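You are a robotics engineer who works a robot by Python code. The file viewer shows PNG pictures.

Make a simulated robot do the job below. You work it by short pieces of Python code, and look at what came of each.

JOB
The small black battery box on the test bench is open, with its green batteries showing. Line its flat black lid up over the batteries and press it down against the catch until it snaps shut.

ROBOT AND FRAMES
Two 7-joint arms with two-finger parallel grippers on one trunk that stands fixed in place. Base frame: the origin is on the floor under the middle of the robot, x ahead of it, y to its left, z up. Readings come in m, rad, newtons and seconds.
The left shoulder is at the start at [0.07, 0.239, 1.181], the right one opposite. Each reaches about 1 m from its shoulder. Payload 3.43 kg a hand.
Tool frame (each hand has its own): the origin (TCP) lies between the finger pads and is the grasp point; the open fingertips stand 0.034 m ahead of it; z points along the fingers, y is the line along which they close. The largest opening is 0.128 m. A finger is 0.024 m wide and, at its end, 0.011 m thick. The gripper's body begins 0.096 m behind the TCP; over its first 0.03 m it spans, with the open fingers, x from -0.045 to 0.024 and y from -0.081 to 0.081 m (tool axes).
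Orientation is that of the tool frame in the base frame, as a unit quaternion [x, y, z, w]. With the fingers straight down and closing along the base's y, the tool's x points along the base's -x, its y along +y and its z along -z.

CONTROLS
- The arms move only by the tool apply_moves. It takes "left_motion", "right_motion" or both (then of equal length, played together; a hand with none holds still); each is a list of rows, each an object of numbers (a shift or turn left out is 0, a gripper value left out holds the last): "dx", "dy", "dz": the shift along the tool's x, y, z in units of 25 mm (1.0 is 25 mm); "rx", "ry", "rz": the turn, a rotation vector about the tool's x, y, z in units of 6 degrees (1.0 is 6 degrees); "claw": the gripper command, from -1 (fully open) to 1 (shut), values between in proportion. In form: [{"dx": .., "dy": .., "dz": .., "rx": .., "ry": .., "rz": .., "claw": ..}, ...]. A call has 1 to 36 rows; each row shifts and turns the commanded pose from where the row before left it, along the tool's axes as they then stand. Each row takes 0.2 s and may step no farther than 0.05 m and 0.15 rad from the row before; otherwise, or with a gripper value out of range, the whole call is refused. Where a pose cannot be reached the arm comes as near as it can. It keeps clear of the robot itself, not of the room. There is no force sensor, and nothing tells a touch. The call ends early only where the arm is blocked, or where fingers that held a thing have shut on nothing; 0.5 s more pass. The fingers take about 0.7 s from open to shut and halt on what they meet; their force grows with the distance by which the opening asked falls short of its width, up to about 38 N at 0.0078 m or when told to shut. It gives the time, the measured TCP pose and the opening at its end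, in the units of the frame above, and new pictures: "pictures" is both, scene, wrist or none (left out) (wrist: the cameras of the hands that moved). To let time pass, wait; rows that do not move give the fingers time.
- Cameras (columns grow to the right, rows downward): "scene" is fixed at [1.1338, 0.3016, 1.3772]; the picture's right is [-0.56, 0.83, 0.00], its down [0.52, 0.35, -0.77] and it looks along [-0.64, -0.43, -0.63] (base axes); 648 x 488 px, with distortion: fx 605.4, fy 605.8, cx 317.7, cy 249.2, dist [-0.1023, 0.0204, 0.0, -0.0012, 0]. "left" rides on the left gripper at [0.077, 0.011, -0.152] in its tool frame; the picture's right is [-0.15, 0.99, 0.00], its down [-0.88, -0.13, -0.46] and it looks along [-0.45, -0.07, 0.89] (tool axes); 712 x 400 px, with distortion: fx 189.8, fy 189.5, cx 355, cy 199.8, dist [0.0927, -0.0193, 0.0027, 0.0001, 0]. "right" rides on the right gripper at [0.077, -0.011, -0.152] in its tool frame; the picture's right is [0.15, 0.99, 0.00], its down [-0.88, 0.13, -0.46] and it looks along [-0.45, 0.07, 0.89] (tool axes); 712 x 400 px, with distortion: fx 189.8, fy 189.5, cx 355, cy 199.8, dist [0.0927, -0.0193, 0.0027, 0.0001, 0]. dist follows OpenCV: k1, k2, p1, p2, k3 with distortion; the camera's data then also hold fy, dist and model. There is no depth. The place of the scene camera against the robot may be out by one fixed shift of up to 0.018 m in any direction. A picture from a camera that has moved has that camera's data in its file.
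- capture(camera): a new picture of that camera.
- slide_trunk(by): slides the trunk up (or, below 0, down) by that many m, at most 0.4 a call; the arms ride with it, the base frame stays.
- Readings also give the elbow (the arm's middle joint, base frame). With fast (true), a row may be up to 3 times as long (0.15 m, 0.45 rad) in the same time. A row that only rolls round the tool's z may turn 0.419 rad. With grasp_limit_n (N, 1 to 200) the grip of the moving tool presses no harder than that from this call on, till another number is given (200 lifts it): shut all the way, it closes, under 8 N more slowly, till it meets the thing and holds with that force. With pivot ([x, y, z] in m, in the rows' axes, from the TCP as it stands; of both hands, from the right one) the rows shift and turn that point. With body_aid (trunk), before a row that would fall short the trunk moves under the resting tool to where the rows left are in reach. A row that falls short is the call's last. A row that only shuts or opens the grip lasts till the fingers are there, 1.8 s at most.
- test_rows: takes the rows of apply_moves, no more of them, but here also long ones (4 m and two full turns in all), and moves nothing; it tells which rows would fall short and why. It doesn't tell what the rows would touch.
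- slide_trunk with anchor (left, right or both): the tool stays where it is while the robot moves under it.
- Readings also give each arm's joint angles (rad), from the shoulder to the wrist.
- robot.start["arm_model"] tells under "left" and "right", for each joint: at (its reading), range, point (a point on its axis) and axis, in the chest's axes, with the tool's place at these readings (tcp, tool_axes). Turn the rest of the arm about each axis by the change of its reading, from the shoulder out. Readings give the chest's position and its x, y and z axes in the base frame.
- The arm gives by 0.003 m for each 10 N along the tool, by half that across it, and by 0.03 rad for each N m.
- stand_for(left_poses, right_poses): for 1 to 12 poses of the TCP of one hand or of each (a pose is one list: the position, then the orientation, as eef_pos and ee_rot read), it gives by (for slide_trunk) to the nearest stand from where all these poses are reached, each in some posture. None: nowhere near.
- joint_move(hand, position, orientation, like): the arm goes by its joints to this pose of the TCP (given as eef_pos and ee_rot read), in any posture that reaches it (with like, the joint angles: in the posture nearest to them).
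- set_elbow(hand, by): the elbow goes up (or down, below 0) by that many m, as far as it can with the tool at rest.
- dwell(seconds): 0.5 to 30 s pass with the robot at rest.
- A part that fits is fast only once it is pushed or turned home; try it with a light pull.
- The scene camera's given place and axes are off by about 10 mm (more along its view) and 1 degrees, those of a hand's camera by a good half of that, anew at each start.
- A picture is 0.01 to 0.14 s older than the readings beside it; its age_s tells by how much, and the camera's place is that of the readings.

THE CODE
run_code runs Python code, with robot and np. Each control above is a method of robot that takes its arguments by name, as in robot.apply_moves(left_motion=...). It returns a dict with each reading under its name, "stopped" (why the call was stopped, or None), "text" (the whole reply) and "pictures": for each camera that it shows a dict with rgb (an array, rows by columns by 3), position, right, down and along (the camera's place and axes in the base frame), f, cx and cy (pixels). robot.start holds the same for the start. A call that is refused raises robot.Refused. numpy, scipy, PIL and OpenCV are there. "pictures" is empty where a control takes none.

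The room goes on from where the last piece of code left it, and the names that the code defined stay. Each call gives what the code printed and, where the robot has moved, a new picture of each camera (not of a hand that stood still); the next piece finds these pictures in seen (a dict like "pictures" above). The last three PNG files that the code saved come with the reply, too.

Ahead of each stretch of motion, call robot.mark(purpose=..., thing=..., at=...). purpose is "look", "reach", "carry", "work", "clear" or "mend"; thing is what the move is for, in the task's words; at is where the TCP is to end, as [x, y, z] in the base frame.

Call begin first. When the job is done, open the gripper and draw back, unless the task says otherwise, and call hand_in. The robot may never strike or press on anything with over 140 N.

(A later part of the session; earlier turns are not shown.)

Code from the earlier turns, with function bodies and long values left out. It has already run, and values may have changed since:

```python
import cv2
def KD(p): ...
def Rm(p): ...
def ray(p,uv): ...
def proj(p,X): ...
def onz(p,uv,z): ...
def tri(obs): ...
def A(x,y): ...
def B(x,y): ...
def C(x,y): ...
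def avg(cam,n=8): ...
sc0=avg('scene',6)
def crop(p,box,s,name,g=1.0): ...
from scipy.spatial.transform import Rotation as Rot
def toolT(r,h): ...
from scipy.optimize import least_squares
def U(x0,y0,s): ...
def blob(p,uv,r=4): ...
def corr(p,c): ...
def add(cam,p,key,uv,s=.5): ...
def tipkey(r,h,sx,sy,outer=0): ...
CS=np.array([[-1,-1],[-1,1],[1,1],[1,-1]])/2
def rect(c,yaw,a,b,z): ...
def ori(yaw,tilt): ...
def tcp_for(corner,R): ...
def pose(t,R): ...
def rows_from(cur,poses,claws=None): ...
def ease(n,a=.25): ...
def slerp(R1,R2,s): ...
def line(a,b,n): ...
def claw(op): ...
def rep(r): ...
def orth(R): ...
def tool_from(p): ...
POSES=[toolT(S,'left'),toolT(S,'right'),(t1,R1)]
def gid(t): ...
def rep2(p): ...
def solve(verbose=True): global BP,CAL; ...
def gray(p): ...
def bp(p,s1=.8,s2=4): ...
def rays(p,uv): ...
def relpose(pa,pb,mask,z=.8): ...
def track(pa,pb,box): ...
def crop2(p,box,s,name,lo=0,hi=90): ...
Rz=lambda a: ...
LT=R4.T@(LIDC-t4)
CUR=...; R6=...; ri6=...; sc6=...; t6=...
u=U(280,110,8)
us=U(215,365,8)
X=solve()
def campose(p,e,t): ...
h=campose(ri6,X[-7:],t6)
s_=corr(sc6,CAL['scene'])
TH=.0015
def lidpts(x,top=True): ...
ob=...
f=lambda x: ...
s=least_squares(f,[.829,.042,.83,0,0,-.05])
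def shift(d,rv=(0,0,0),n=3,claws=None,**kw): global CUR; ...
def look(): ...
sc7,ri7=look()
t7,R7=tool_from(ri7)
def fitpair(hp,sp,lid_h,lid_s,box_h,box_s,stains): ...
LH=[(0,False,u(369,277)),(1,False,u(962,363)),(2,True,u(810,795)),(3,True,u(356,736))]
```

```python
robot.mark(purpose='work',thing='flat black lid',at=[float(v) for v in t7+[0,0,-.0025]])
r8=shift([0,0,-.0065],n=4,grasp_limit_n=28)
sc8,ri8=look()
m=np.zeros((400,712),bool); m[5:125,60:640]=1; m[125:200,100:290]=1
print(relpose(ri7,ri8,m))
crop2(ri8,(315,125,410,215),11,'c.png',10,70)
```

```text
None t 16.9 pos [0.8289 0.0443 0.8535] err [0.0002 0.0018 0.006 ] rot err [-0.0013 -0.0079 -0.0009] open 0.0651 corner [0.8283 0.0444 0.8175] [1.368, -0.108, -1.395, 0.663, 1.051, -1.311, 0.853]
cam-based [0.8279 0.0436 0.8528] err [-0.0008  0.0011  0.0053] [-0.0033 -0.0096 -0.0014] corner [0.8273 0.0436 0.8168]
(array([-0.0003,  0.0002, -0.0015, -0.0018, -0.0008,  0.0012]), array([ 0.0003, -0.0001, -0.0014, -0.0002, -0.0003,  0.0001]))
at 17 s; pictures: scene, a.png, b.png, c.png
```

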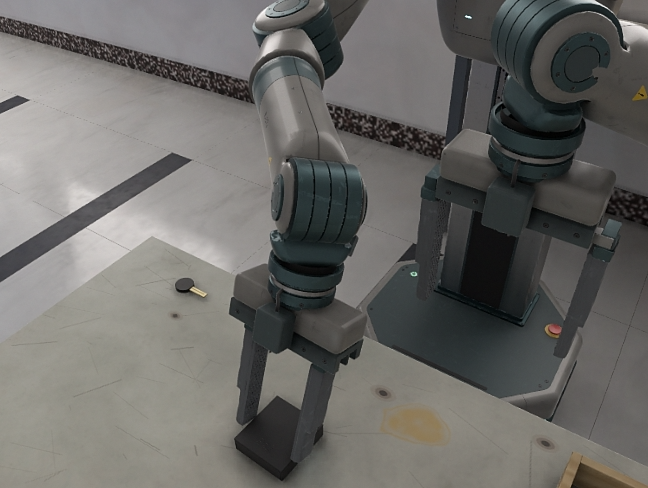

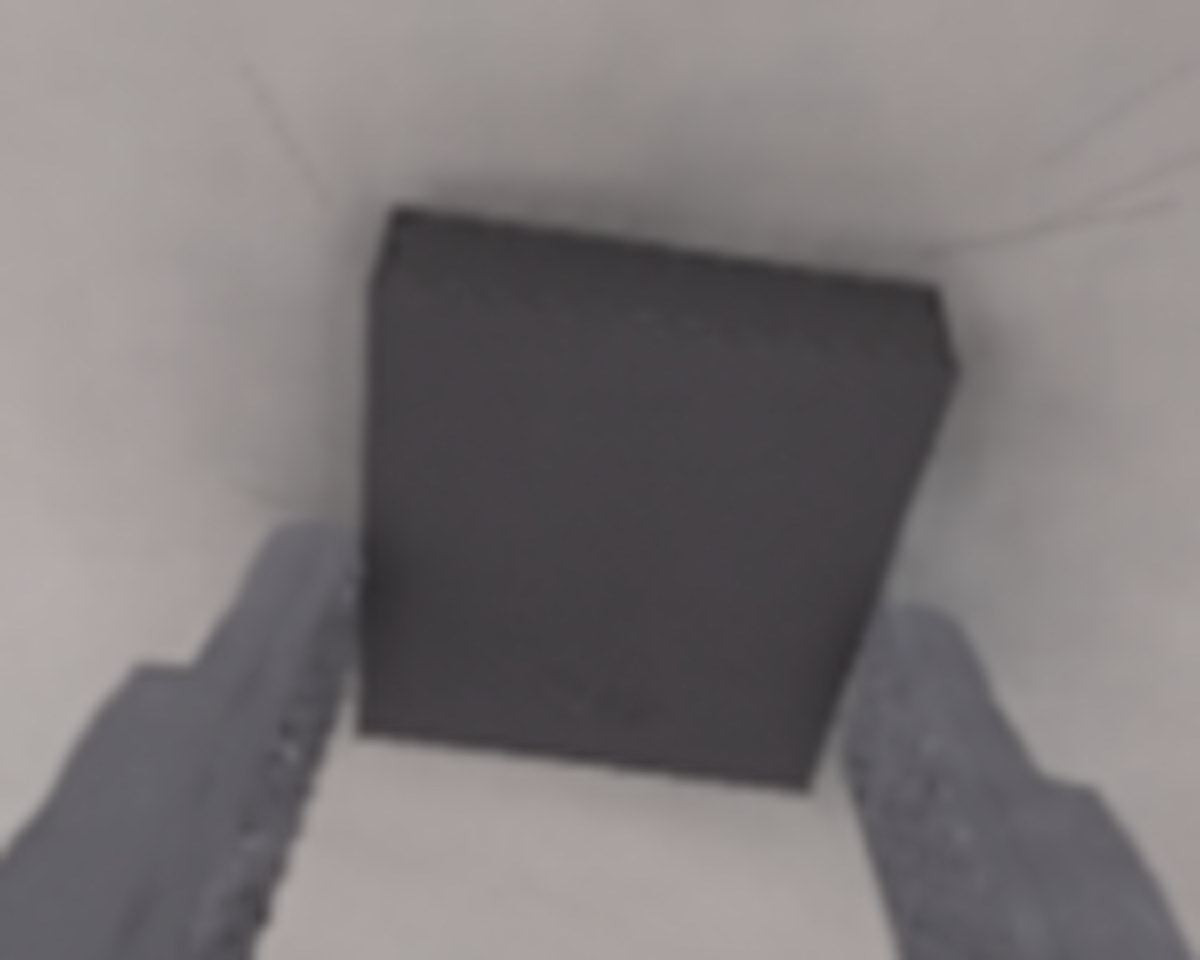

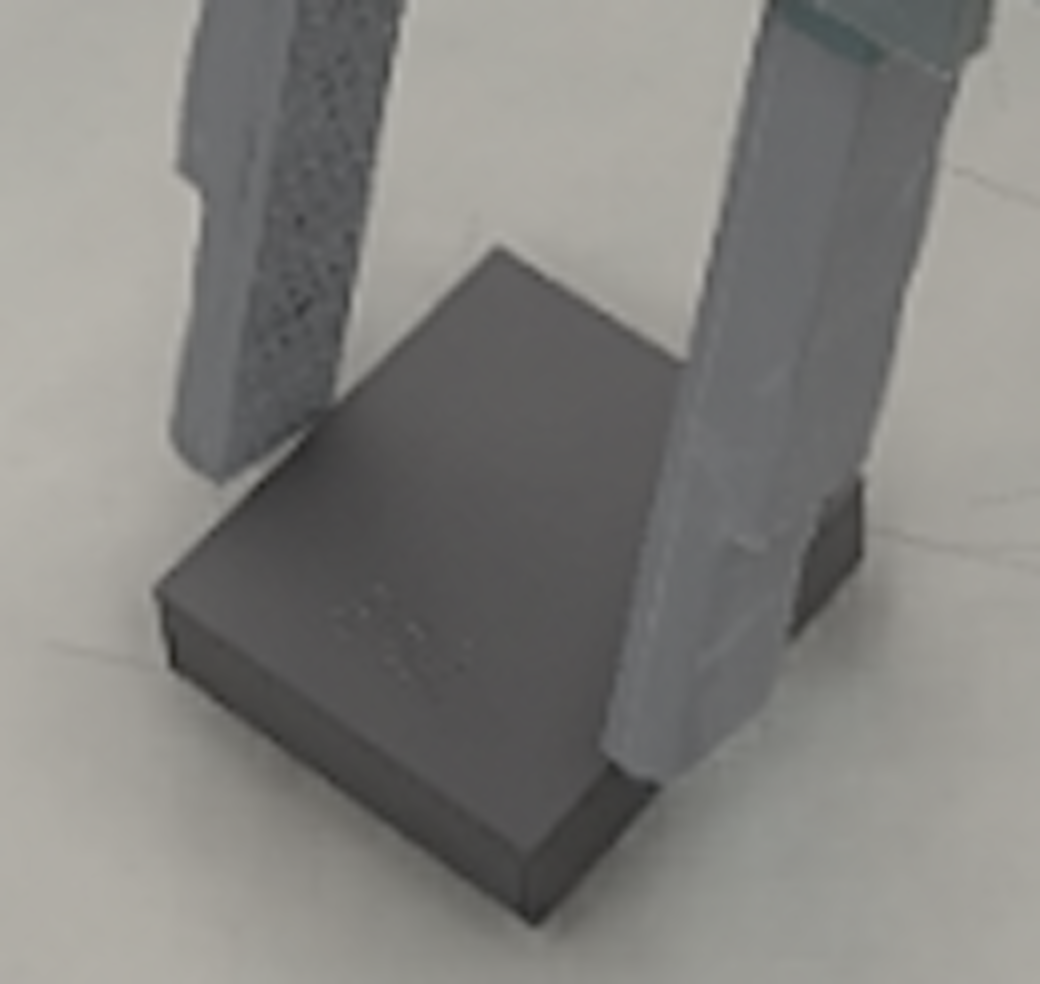

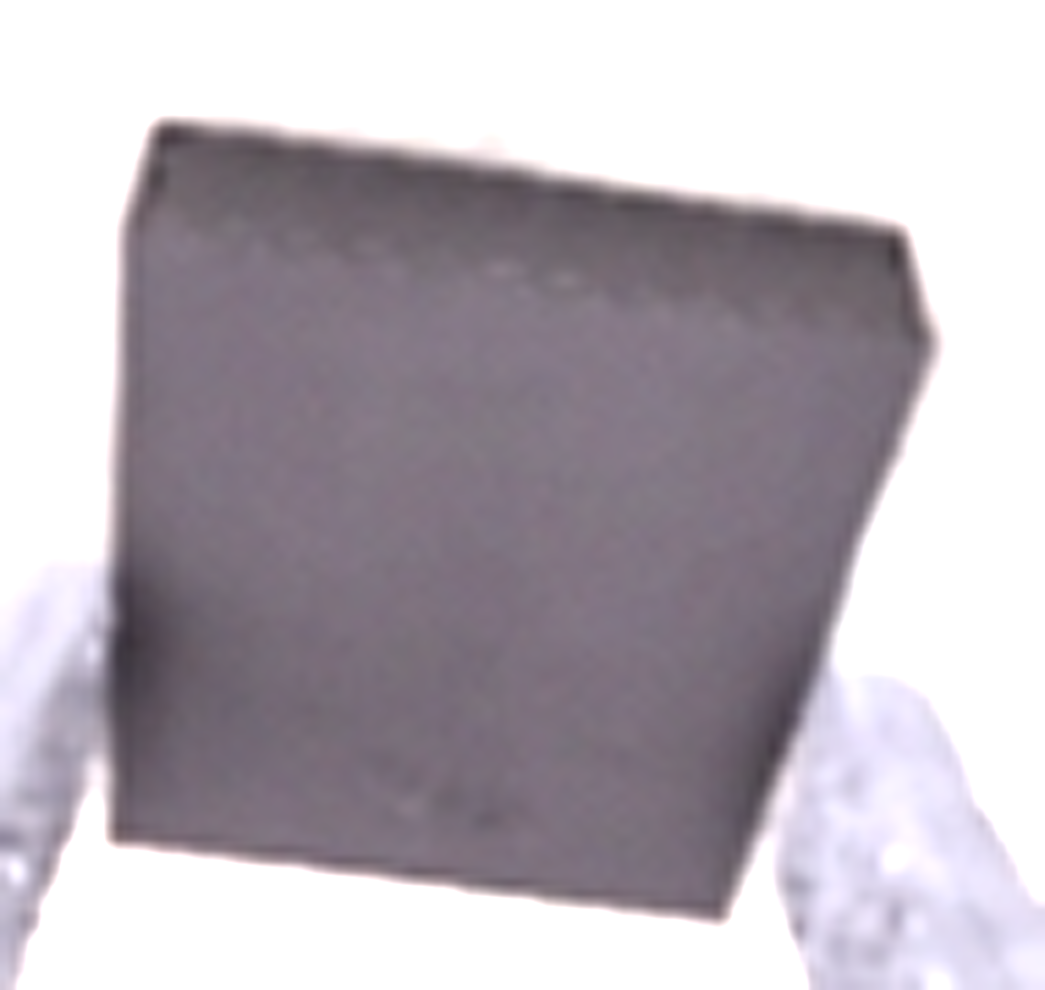

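```python
r9=shift([0,0,-.004],n=3)
sc9,ri9=look()
print(relpose(ri8,ri9,m))
crop2(ri9,(315,125,410,215),11,'c.png',10,70)
for a,b in ((sc7,sc8),(sc8,sc9)):
    print('lid far corner',track(a,b,(268,390,290,404)),'body',track(a,b,(250,300,340,350)))
print('lid in hand',track(ri7,ri8,(335,198,375,212)),track(ri8,ri9,(335,198,375,212)))
```

```text
None t 17.6 pos [0.829  0.0444 0.8534] err [0.0003 0.0019 0.0099] rot err [-0.0034 -0.0121 -0.0012] open 0.0651 corner [0.8285 0.0444 0.8173] [1.367, -0.112, -1.395, 0.656, 1.047, -1.307, 0.852]
cam-based [0.8291 0.0438 0.8526] err [0.0004 0.0013 0.0092] [-0.0036 -0.0122 -0.0023] corner [0.8286 0.0438 0.8166]
(array([ 0.0013,  0.0002, -0.0002, -0.0003, -0.0026, -0.0009]), array([ 0.0002,  0.    , -0.0001, -0.0008, -0.0023, -0.    ]))
lid far corner [-0.1135  0.808 ] body [-0.0846  1.2841]
lid far corner [-0.0759  0.1459] body [0.2204 0.1198]
lid in hand [-0.4842 -0.0168] [-0.0068  0.0139]
at 18 s; pictures: scene, a.png, b.png, c.png
```

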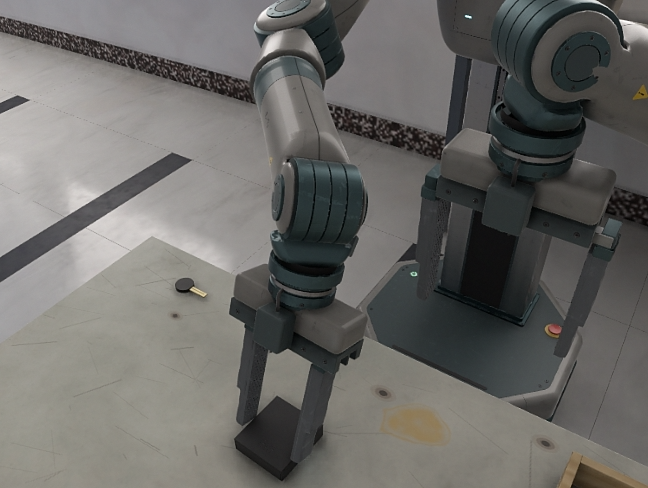

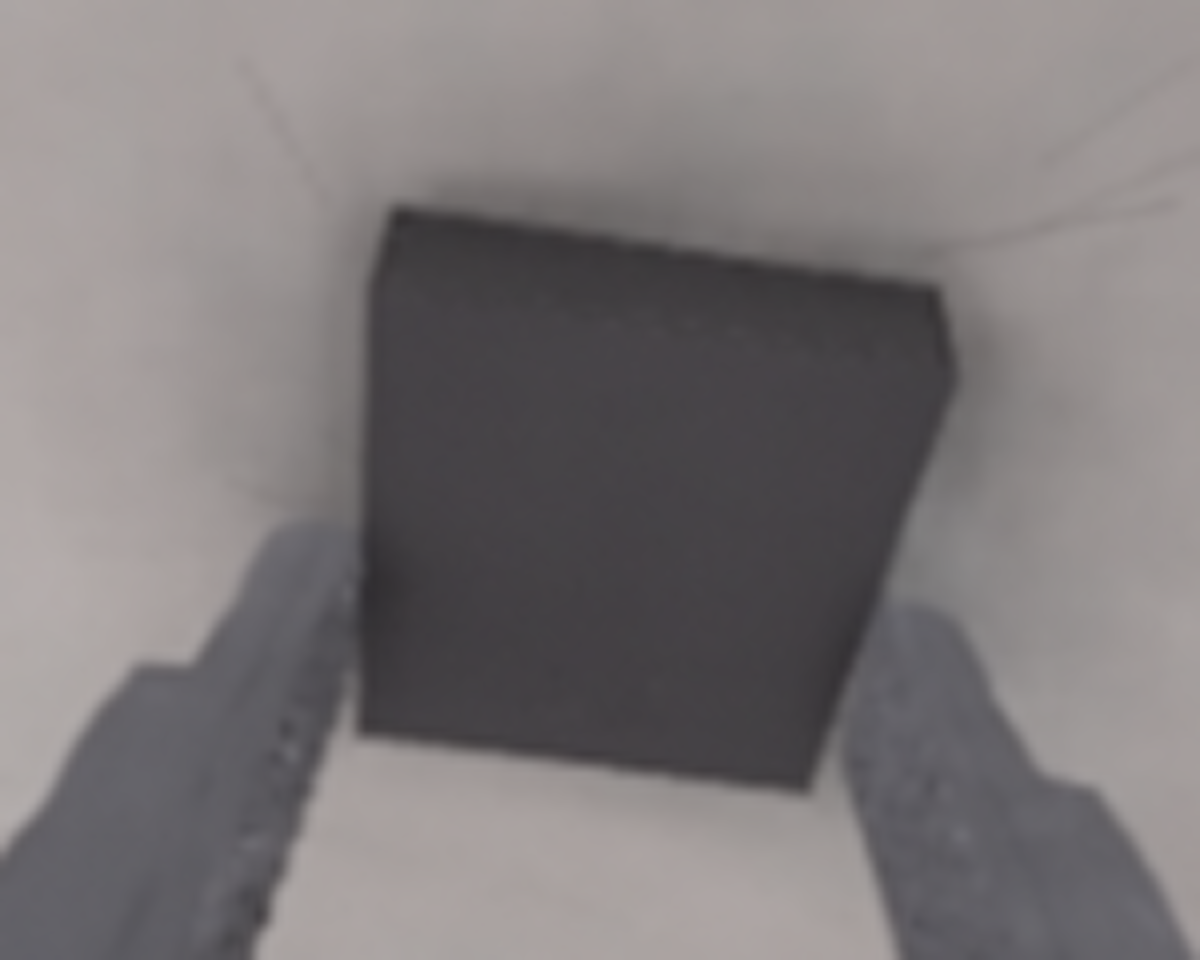

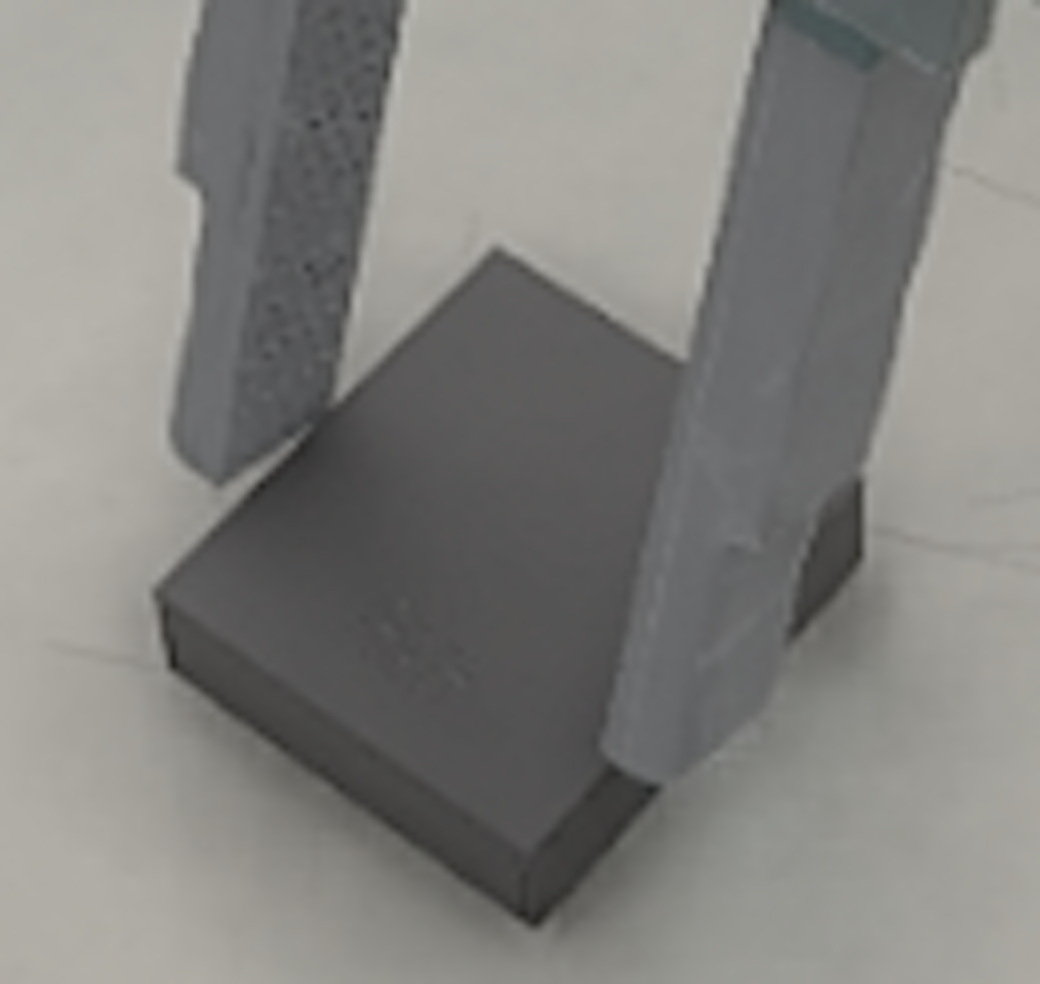

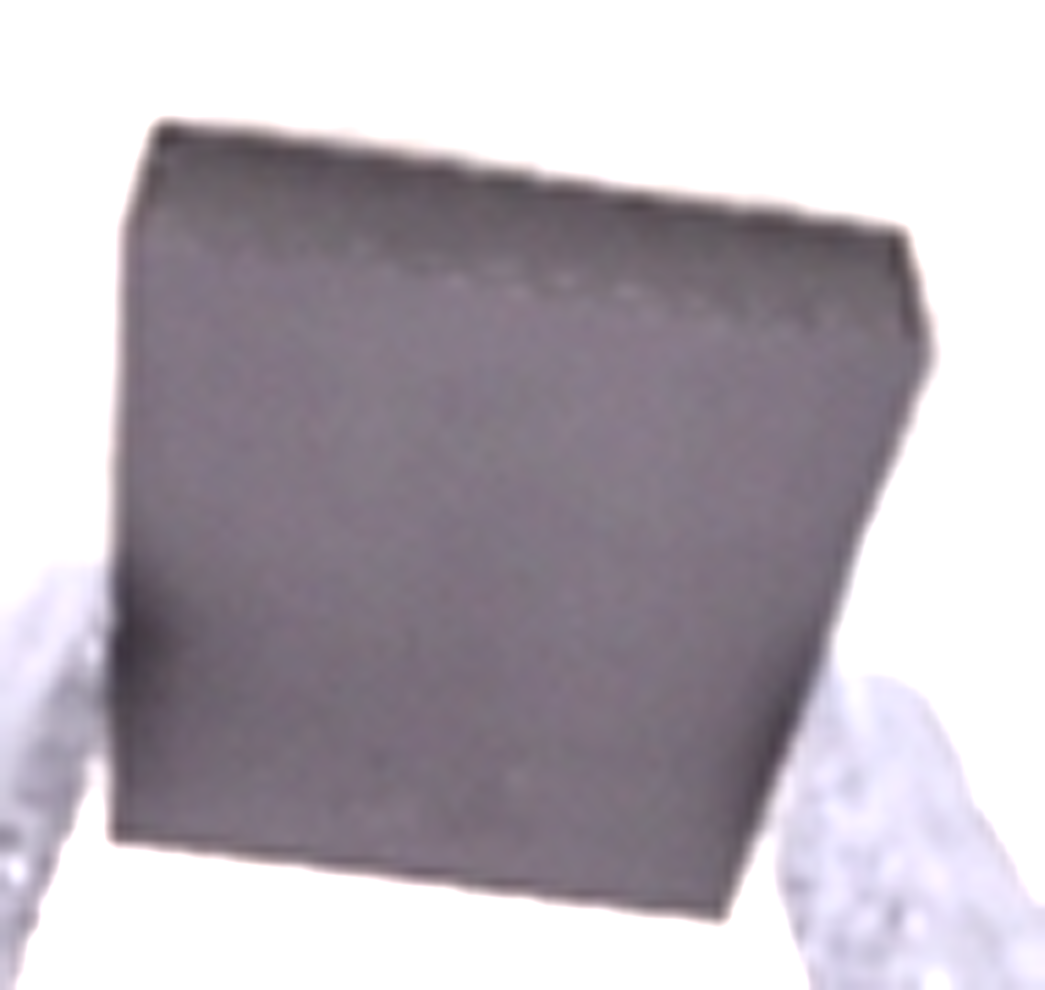

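```python
t9,R9=tool_from(ri9)
robot.mark(purpose='work',thing='flat black lid',at=[float(v) for v in t9+[0,0,.003]])
r10=shift([0,0,.0122],n=5)
sc10,ri10=look()
print(relpose(ri9,ri10,m))
crop2(ri10,(315,125,410,215),11,'c.png',10,70)
for a,b in ((sc9,sc10),):
    print('lid far corner',track(a,b,(268,390,290,404)),'body',track(a,b,(250,300,340,350)))
def edge(p,x,y0,y1):
    g=gray(p)[y0:y1,x]; d=np.abs(np.diff(g)); i=d.argmax(); w=d[max(i-1,0):i+2]; return y0+.5+(w*np.arange(max(i-1,0),i+2)).sum()/w.sum()
for n,s,h in (('7',sc7,ri7),('8',sc8,ri8),('9',sc9,ri9),('10',sc10,ri10)):
    print(n,'box bottom edge scene',np.mean([edge(s,x,int(448+(x-236)*.72)-7,int(448+(x-236)*.72)+6) for x in range(242,276)]),'hand',np.mean([edge(h,x,130,150) for x in range(335,392)]))
```

```text
None t 19.7 pos [0.8271 0.0427 0.8554] err [-0.0016  0.0002 -0.0003] rot err [-0.0032 -0.0058 -0.0012] open 0.0651 corner [0.8264 0.0427 0.8194] [1.384, -0.093, -1.431, 0.696, 1.084, -1.311, 0.878]
cam-based [0.8274 0.0422 0.856 ] err [-0.0013 -0.0003  0.0004] [-0.0025 -0.009  -0.0022] corner [0.8268 0.0422 0.82  ]
(array([-0.0018, -0.0016,  0.0034,  0.0011,  0.0032,  0.0002]), array([-0.0007, -0.0011,  0.0027,  0.0001,  0.003 , -0.0004]))
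lid far corner [-0.433 -2.328] body [-1.1687 -2.7275]
7 box bottom edge scene 464.0326990446114 hand 139.25633661430376
8 box bottom edge scene 464.51801606093295 hand 140.0855056778161
9 box bottom edge scene 464.76292102871594 hand 140.14865101985248
10 box bottom edge scene 462.83380914882304 hand 140.1046377621233
at 20 s; pictures: scene, a.png, b.png, c.png
```

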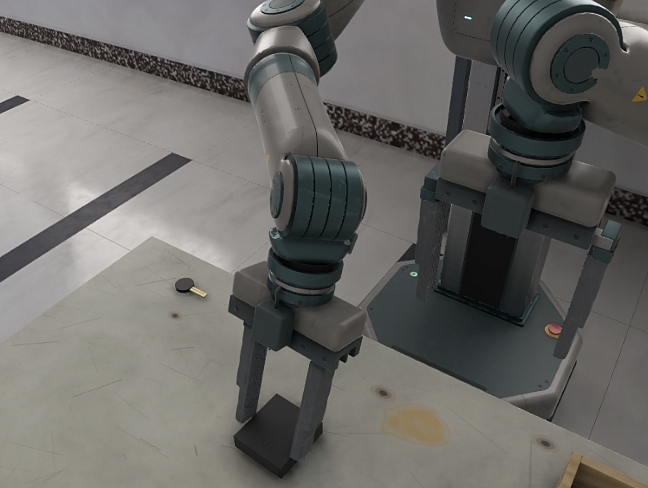

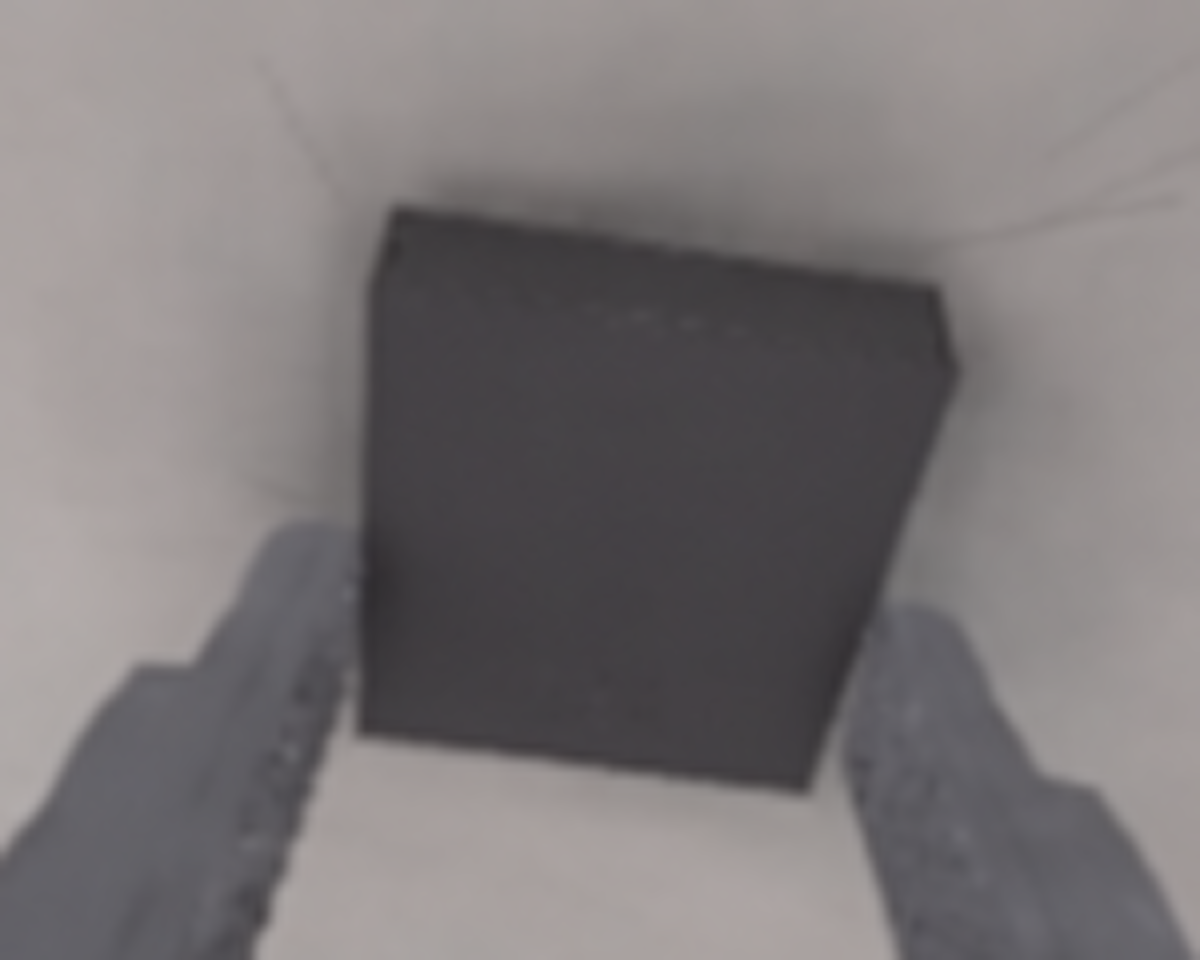

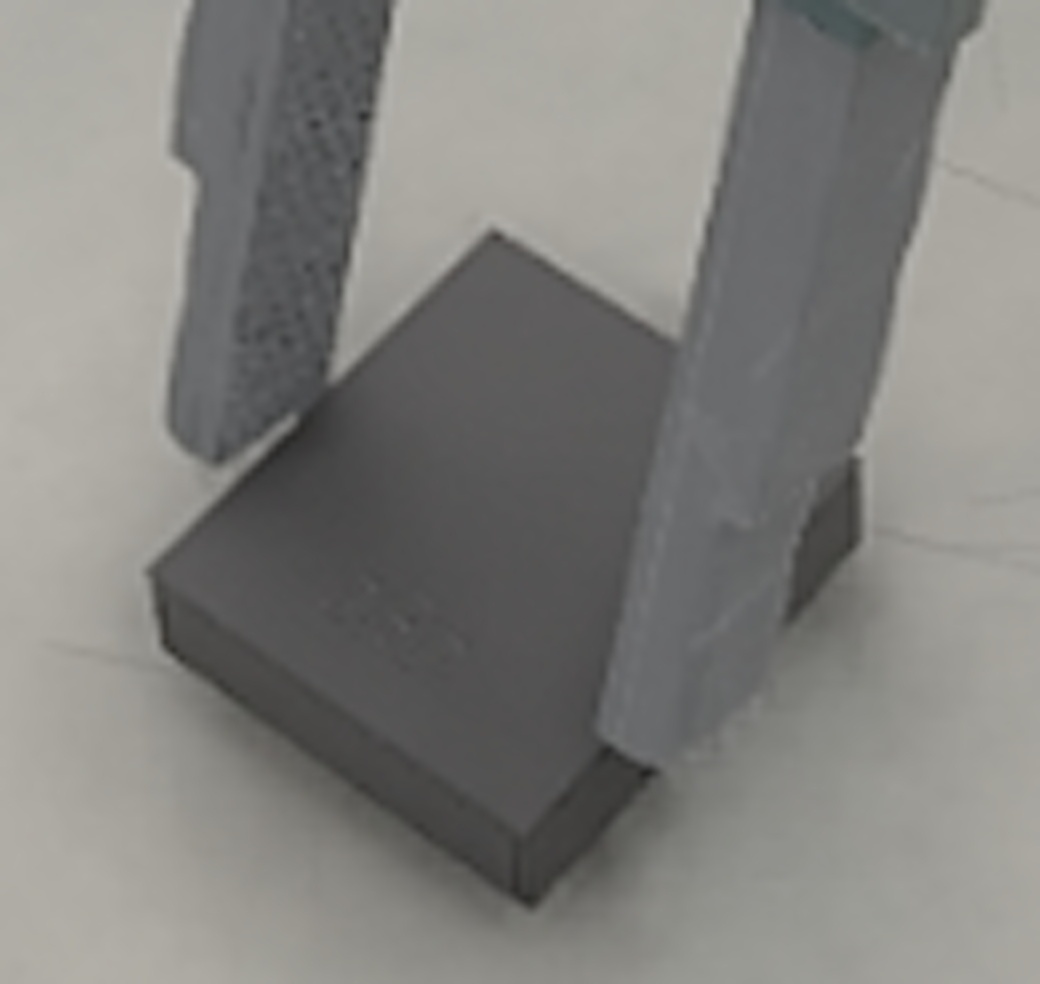

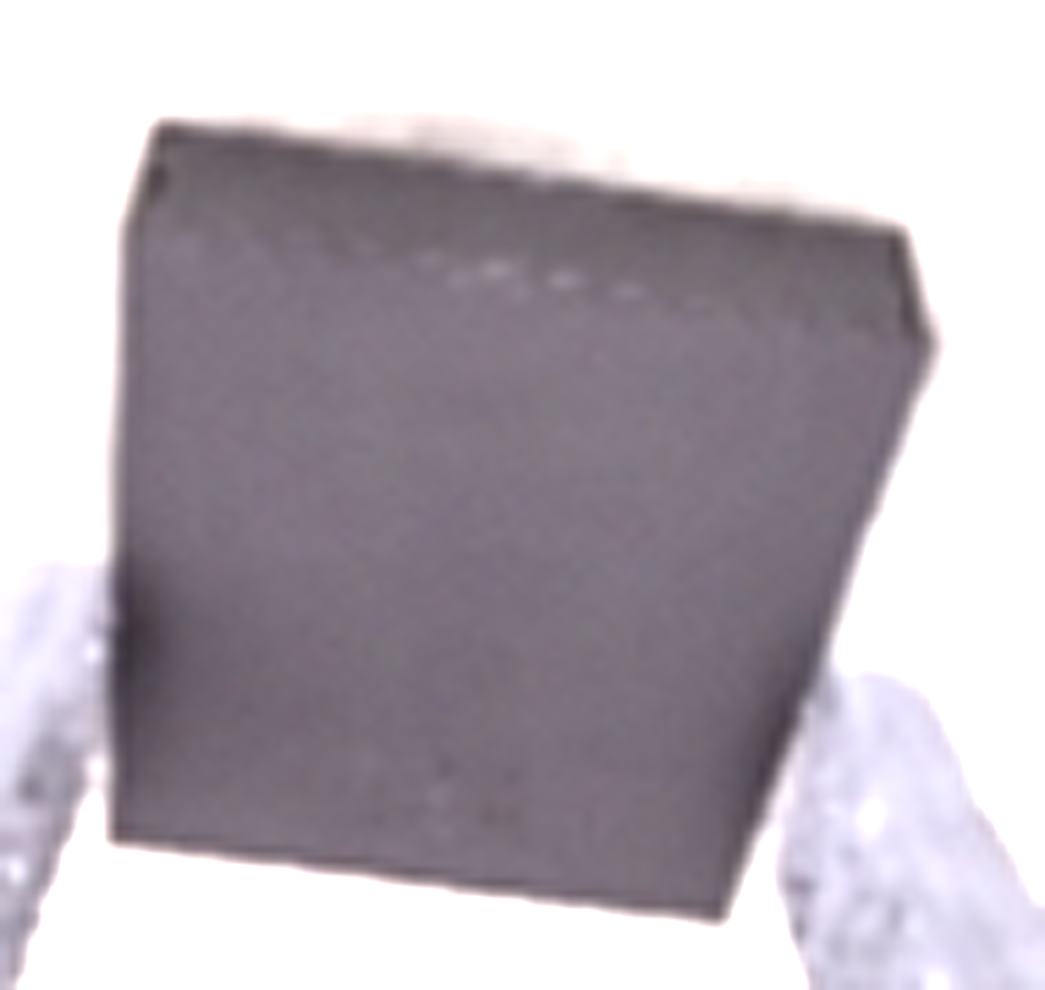

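```python
robot.mark(purpose='work',thing='small black battery box',at=[float(v) for v in t9])
r11=shift([0,0,-.0038],n=2)
end=(CUR[0]+[-.05,-.03,.12],CUR[1])
robot.mark(purpose='clear',thing='flat black lid',at=[float(v) for v in end[0]])
path=[CUR,CUR]+[(CUR[0]+np.array([-.05*s**1.5,-.03*s**2,.12*s]),CUR[1]) for s in ease(7)]
rows=rows_from(CUR,path,[claw(.085),claw(.1),claw(.115),-1]+[None]*5)
print(robot.test_rows(right_motion=rows)['text'])
r12=robot.apply_moves(right_motion=rows); CUR=path[-1]; rep(r12)
sc12=avg('scene',6);ri12=avg('right',6)
crop2(sc12,(225,390,330,485),11,'a.png',0,110)
crop(ri12,(310,120,440,220),9,'b.png',.7)
print('key',track(sc0,sc12,(170,272,212,302)))
s_=corr(sc12,CAL['scene'])
im=cv2.imread('a.png')
for z,col in ((X[18],(0,255,0)),(X[18]+X[30]+.0015,(0,0,255))):
    for q in proj(s_,rect([.8286,.043],-.055,.0715,.0653,z)): cv2.circle(im,(int((q[0]-225+.5)*11),int((q[1]-390+.5)*11)),5,col,-1)
cv2.imwrite('a.png',im)
```

```text
None t 20.4 pos [0.8289 0.0433 0.8535] err [0.0002 0.0008 0.0016] rot err [-0.0032 -0.0058 -0.0012] open 0.0651 corner [0.8282 0.0433 0.8175] [1.381, -0.096, -1.431, 0.688, 1.082, -1.307, 0.873]
every row is in reach
None t 23.5 pos [0.7766 0.0119 0.9694] err [-0.0021 -0.0006 -0.0025] rot err [-0.0054 -0.0018  0.0005] open 0.1281 corner [0.7757 0.0118 0.9334] [1.503, 0.11, -1.384, 1.159, 1.15, -1.555, 1.073]
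key [-0.0889  0.0022]
at 24 s; pictures: scene, right, b.png, a.png
```

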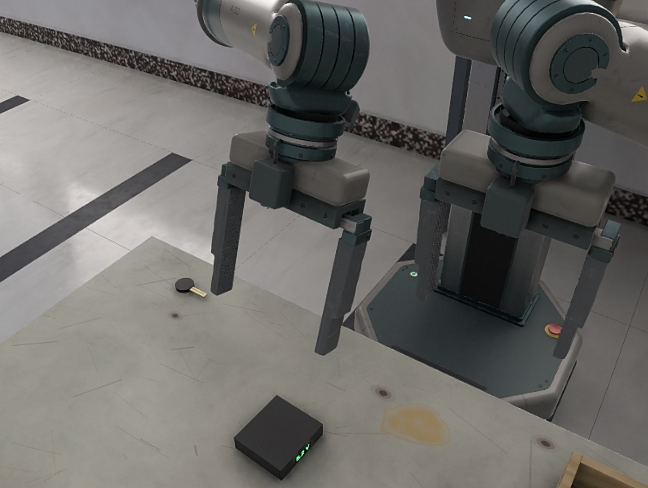

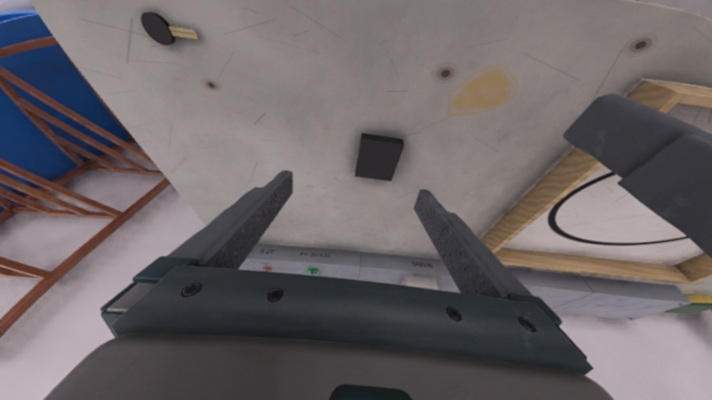

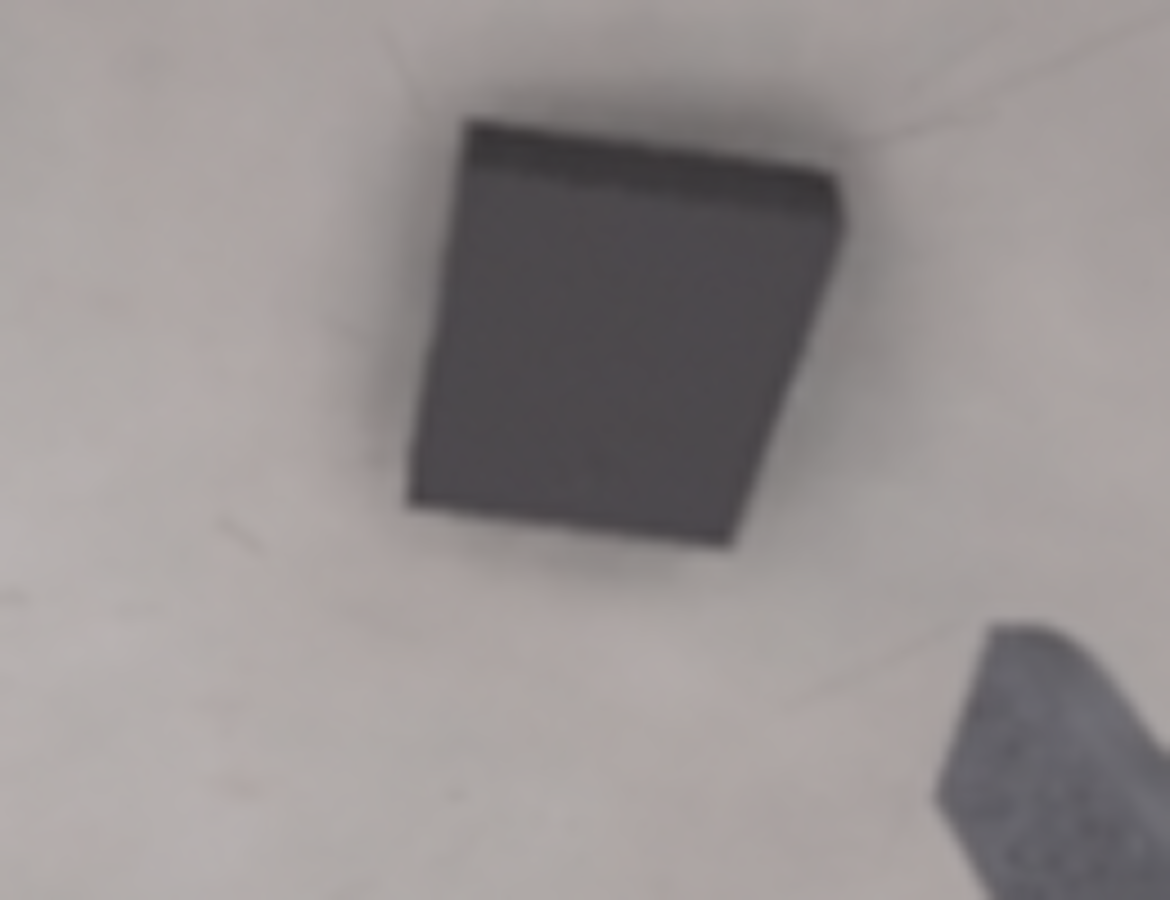

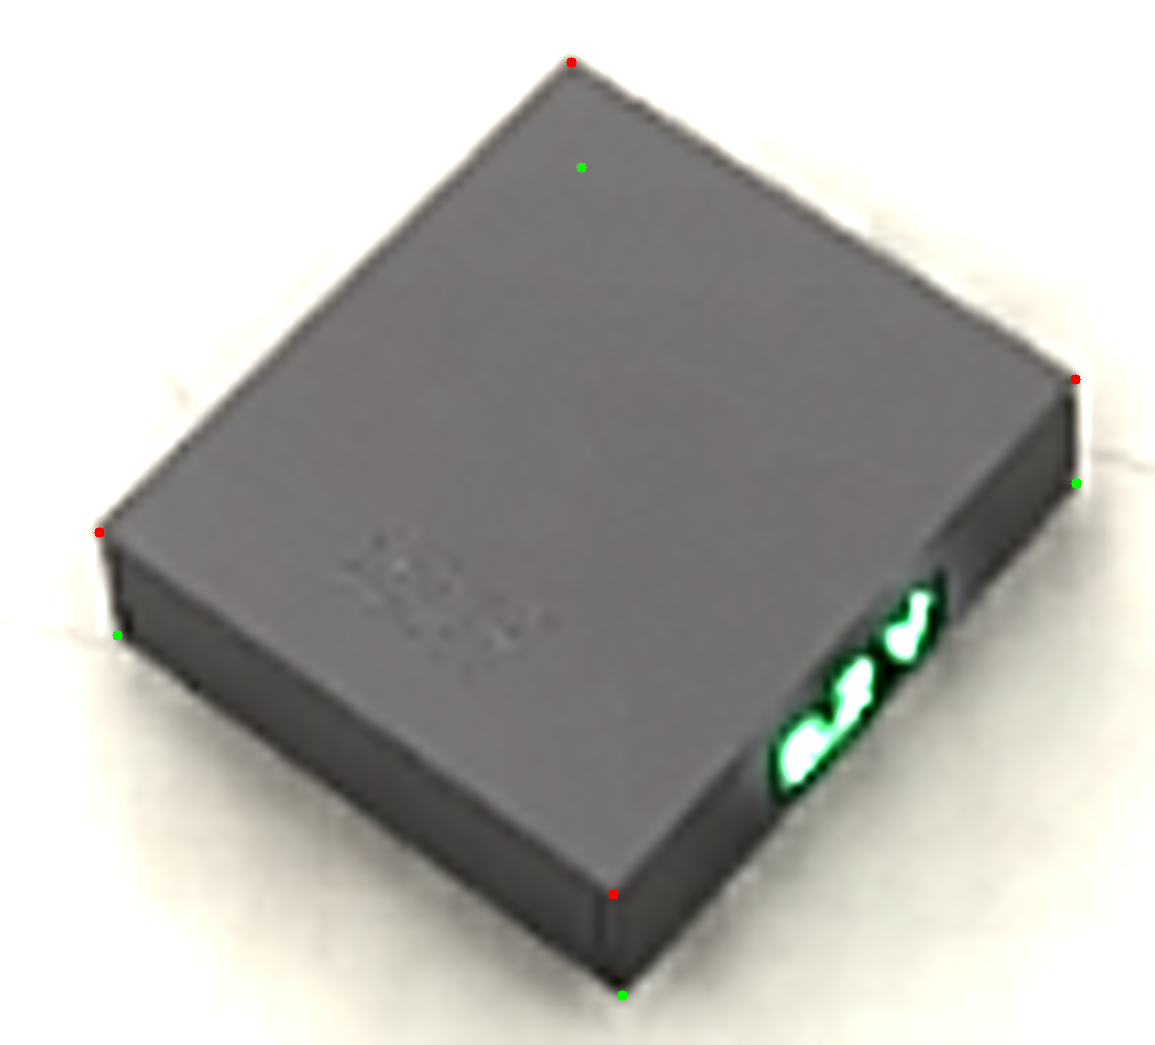

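Request:
hand_in()

```text
Handed in.
```

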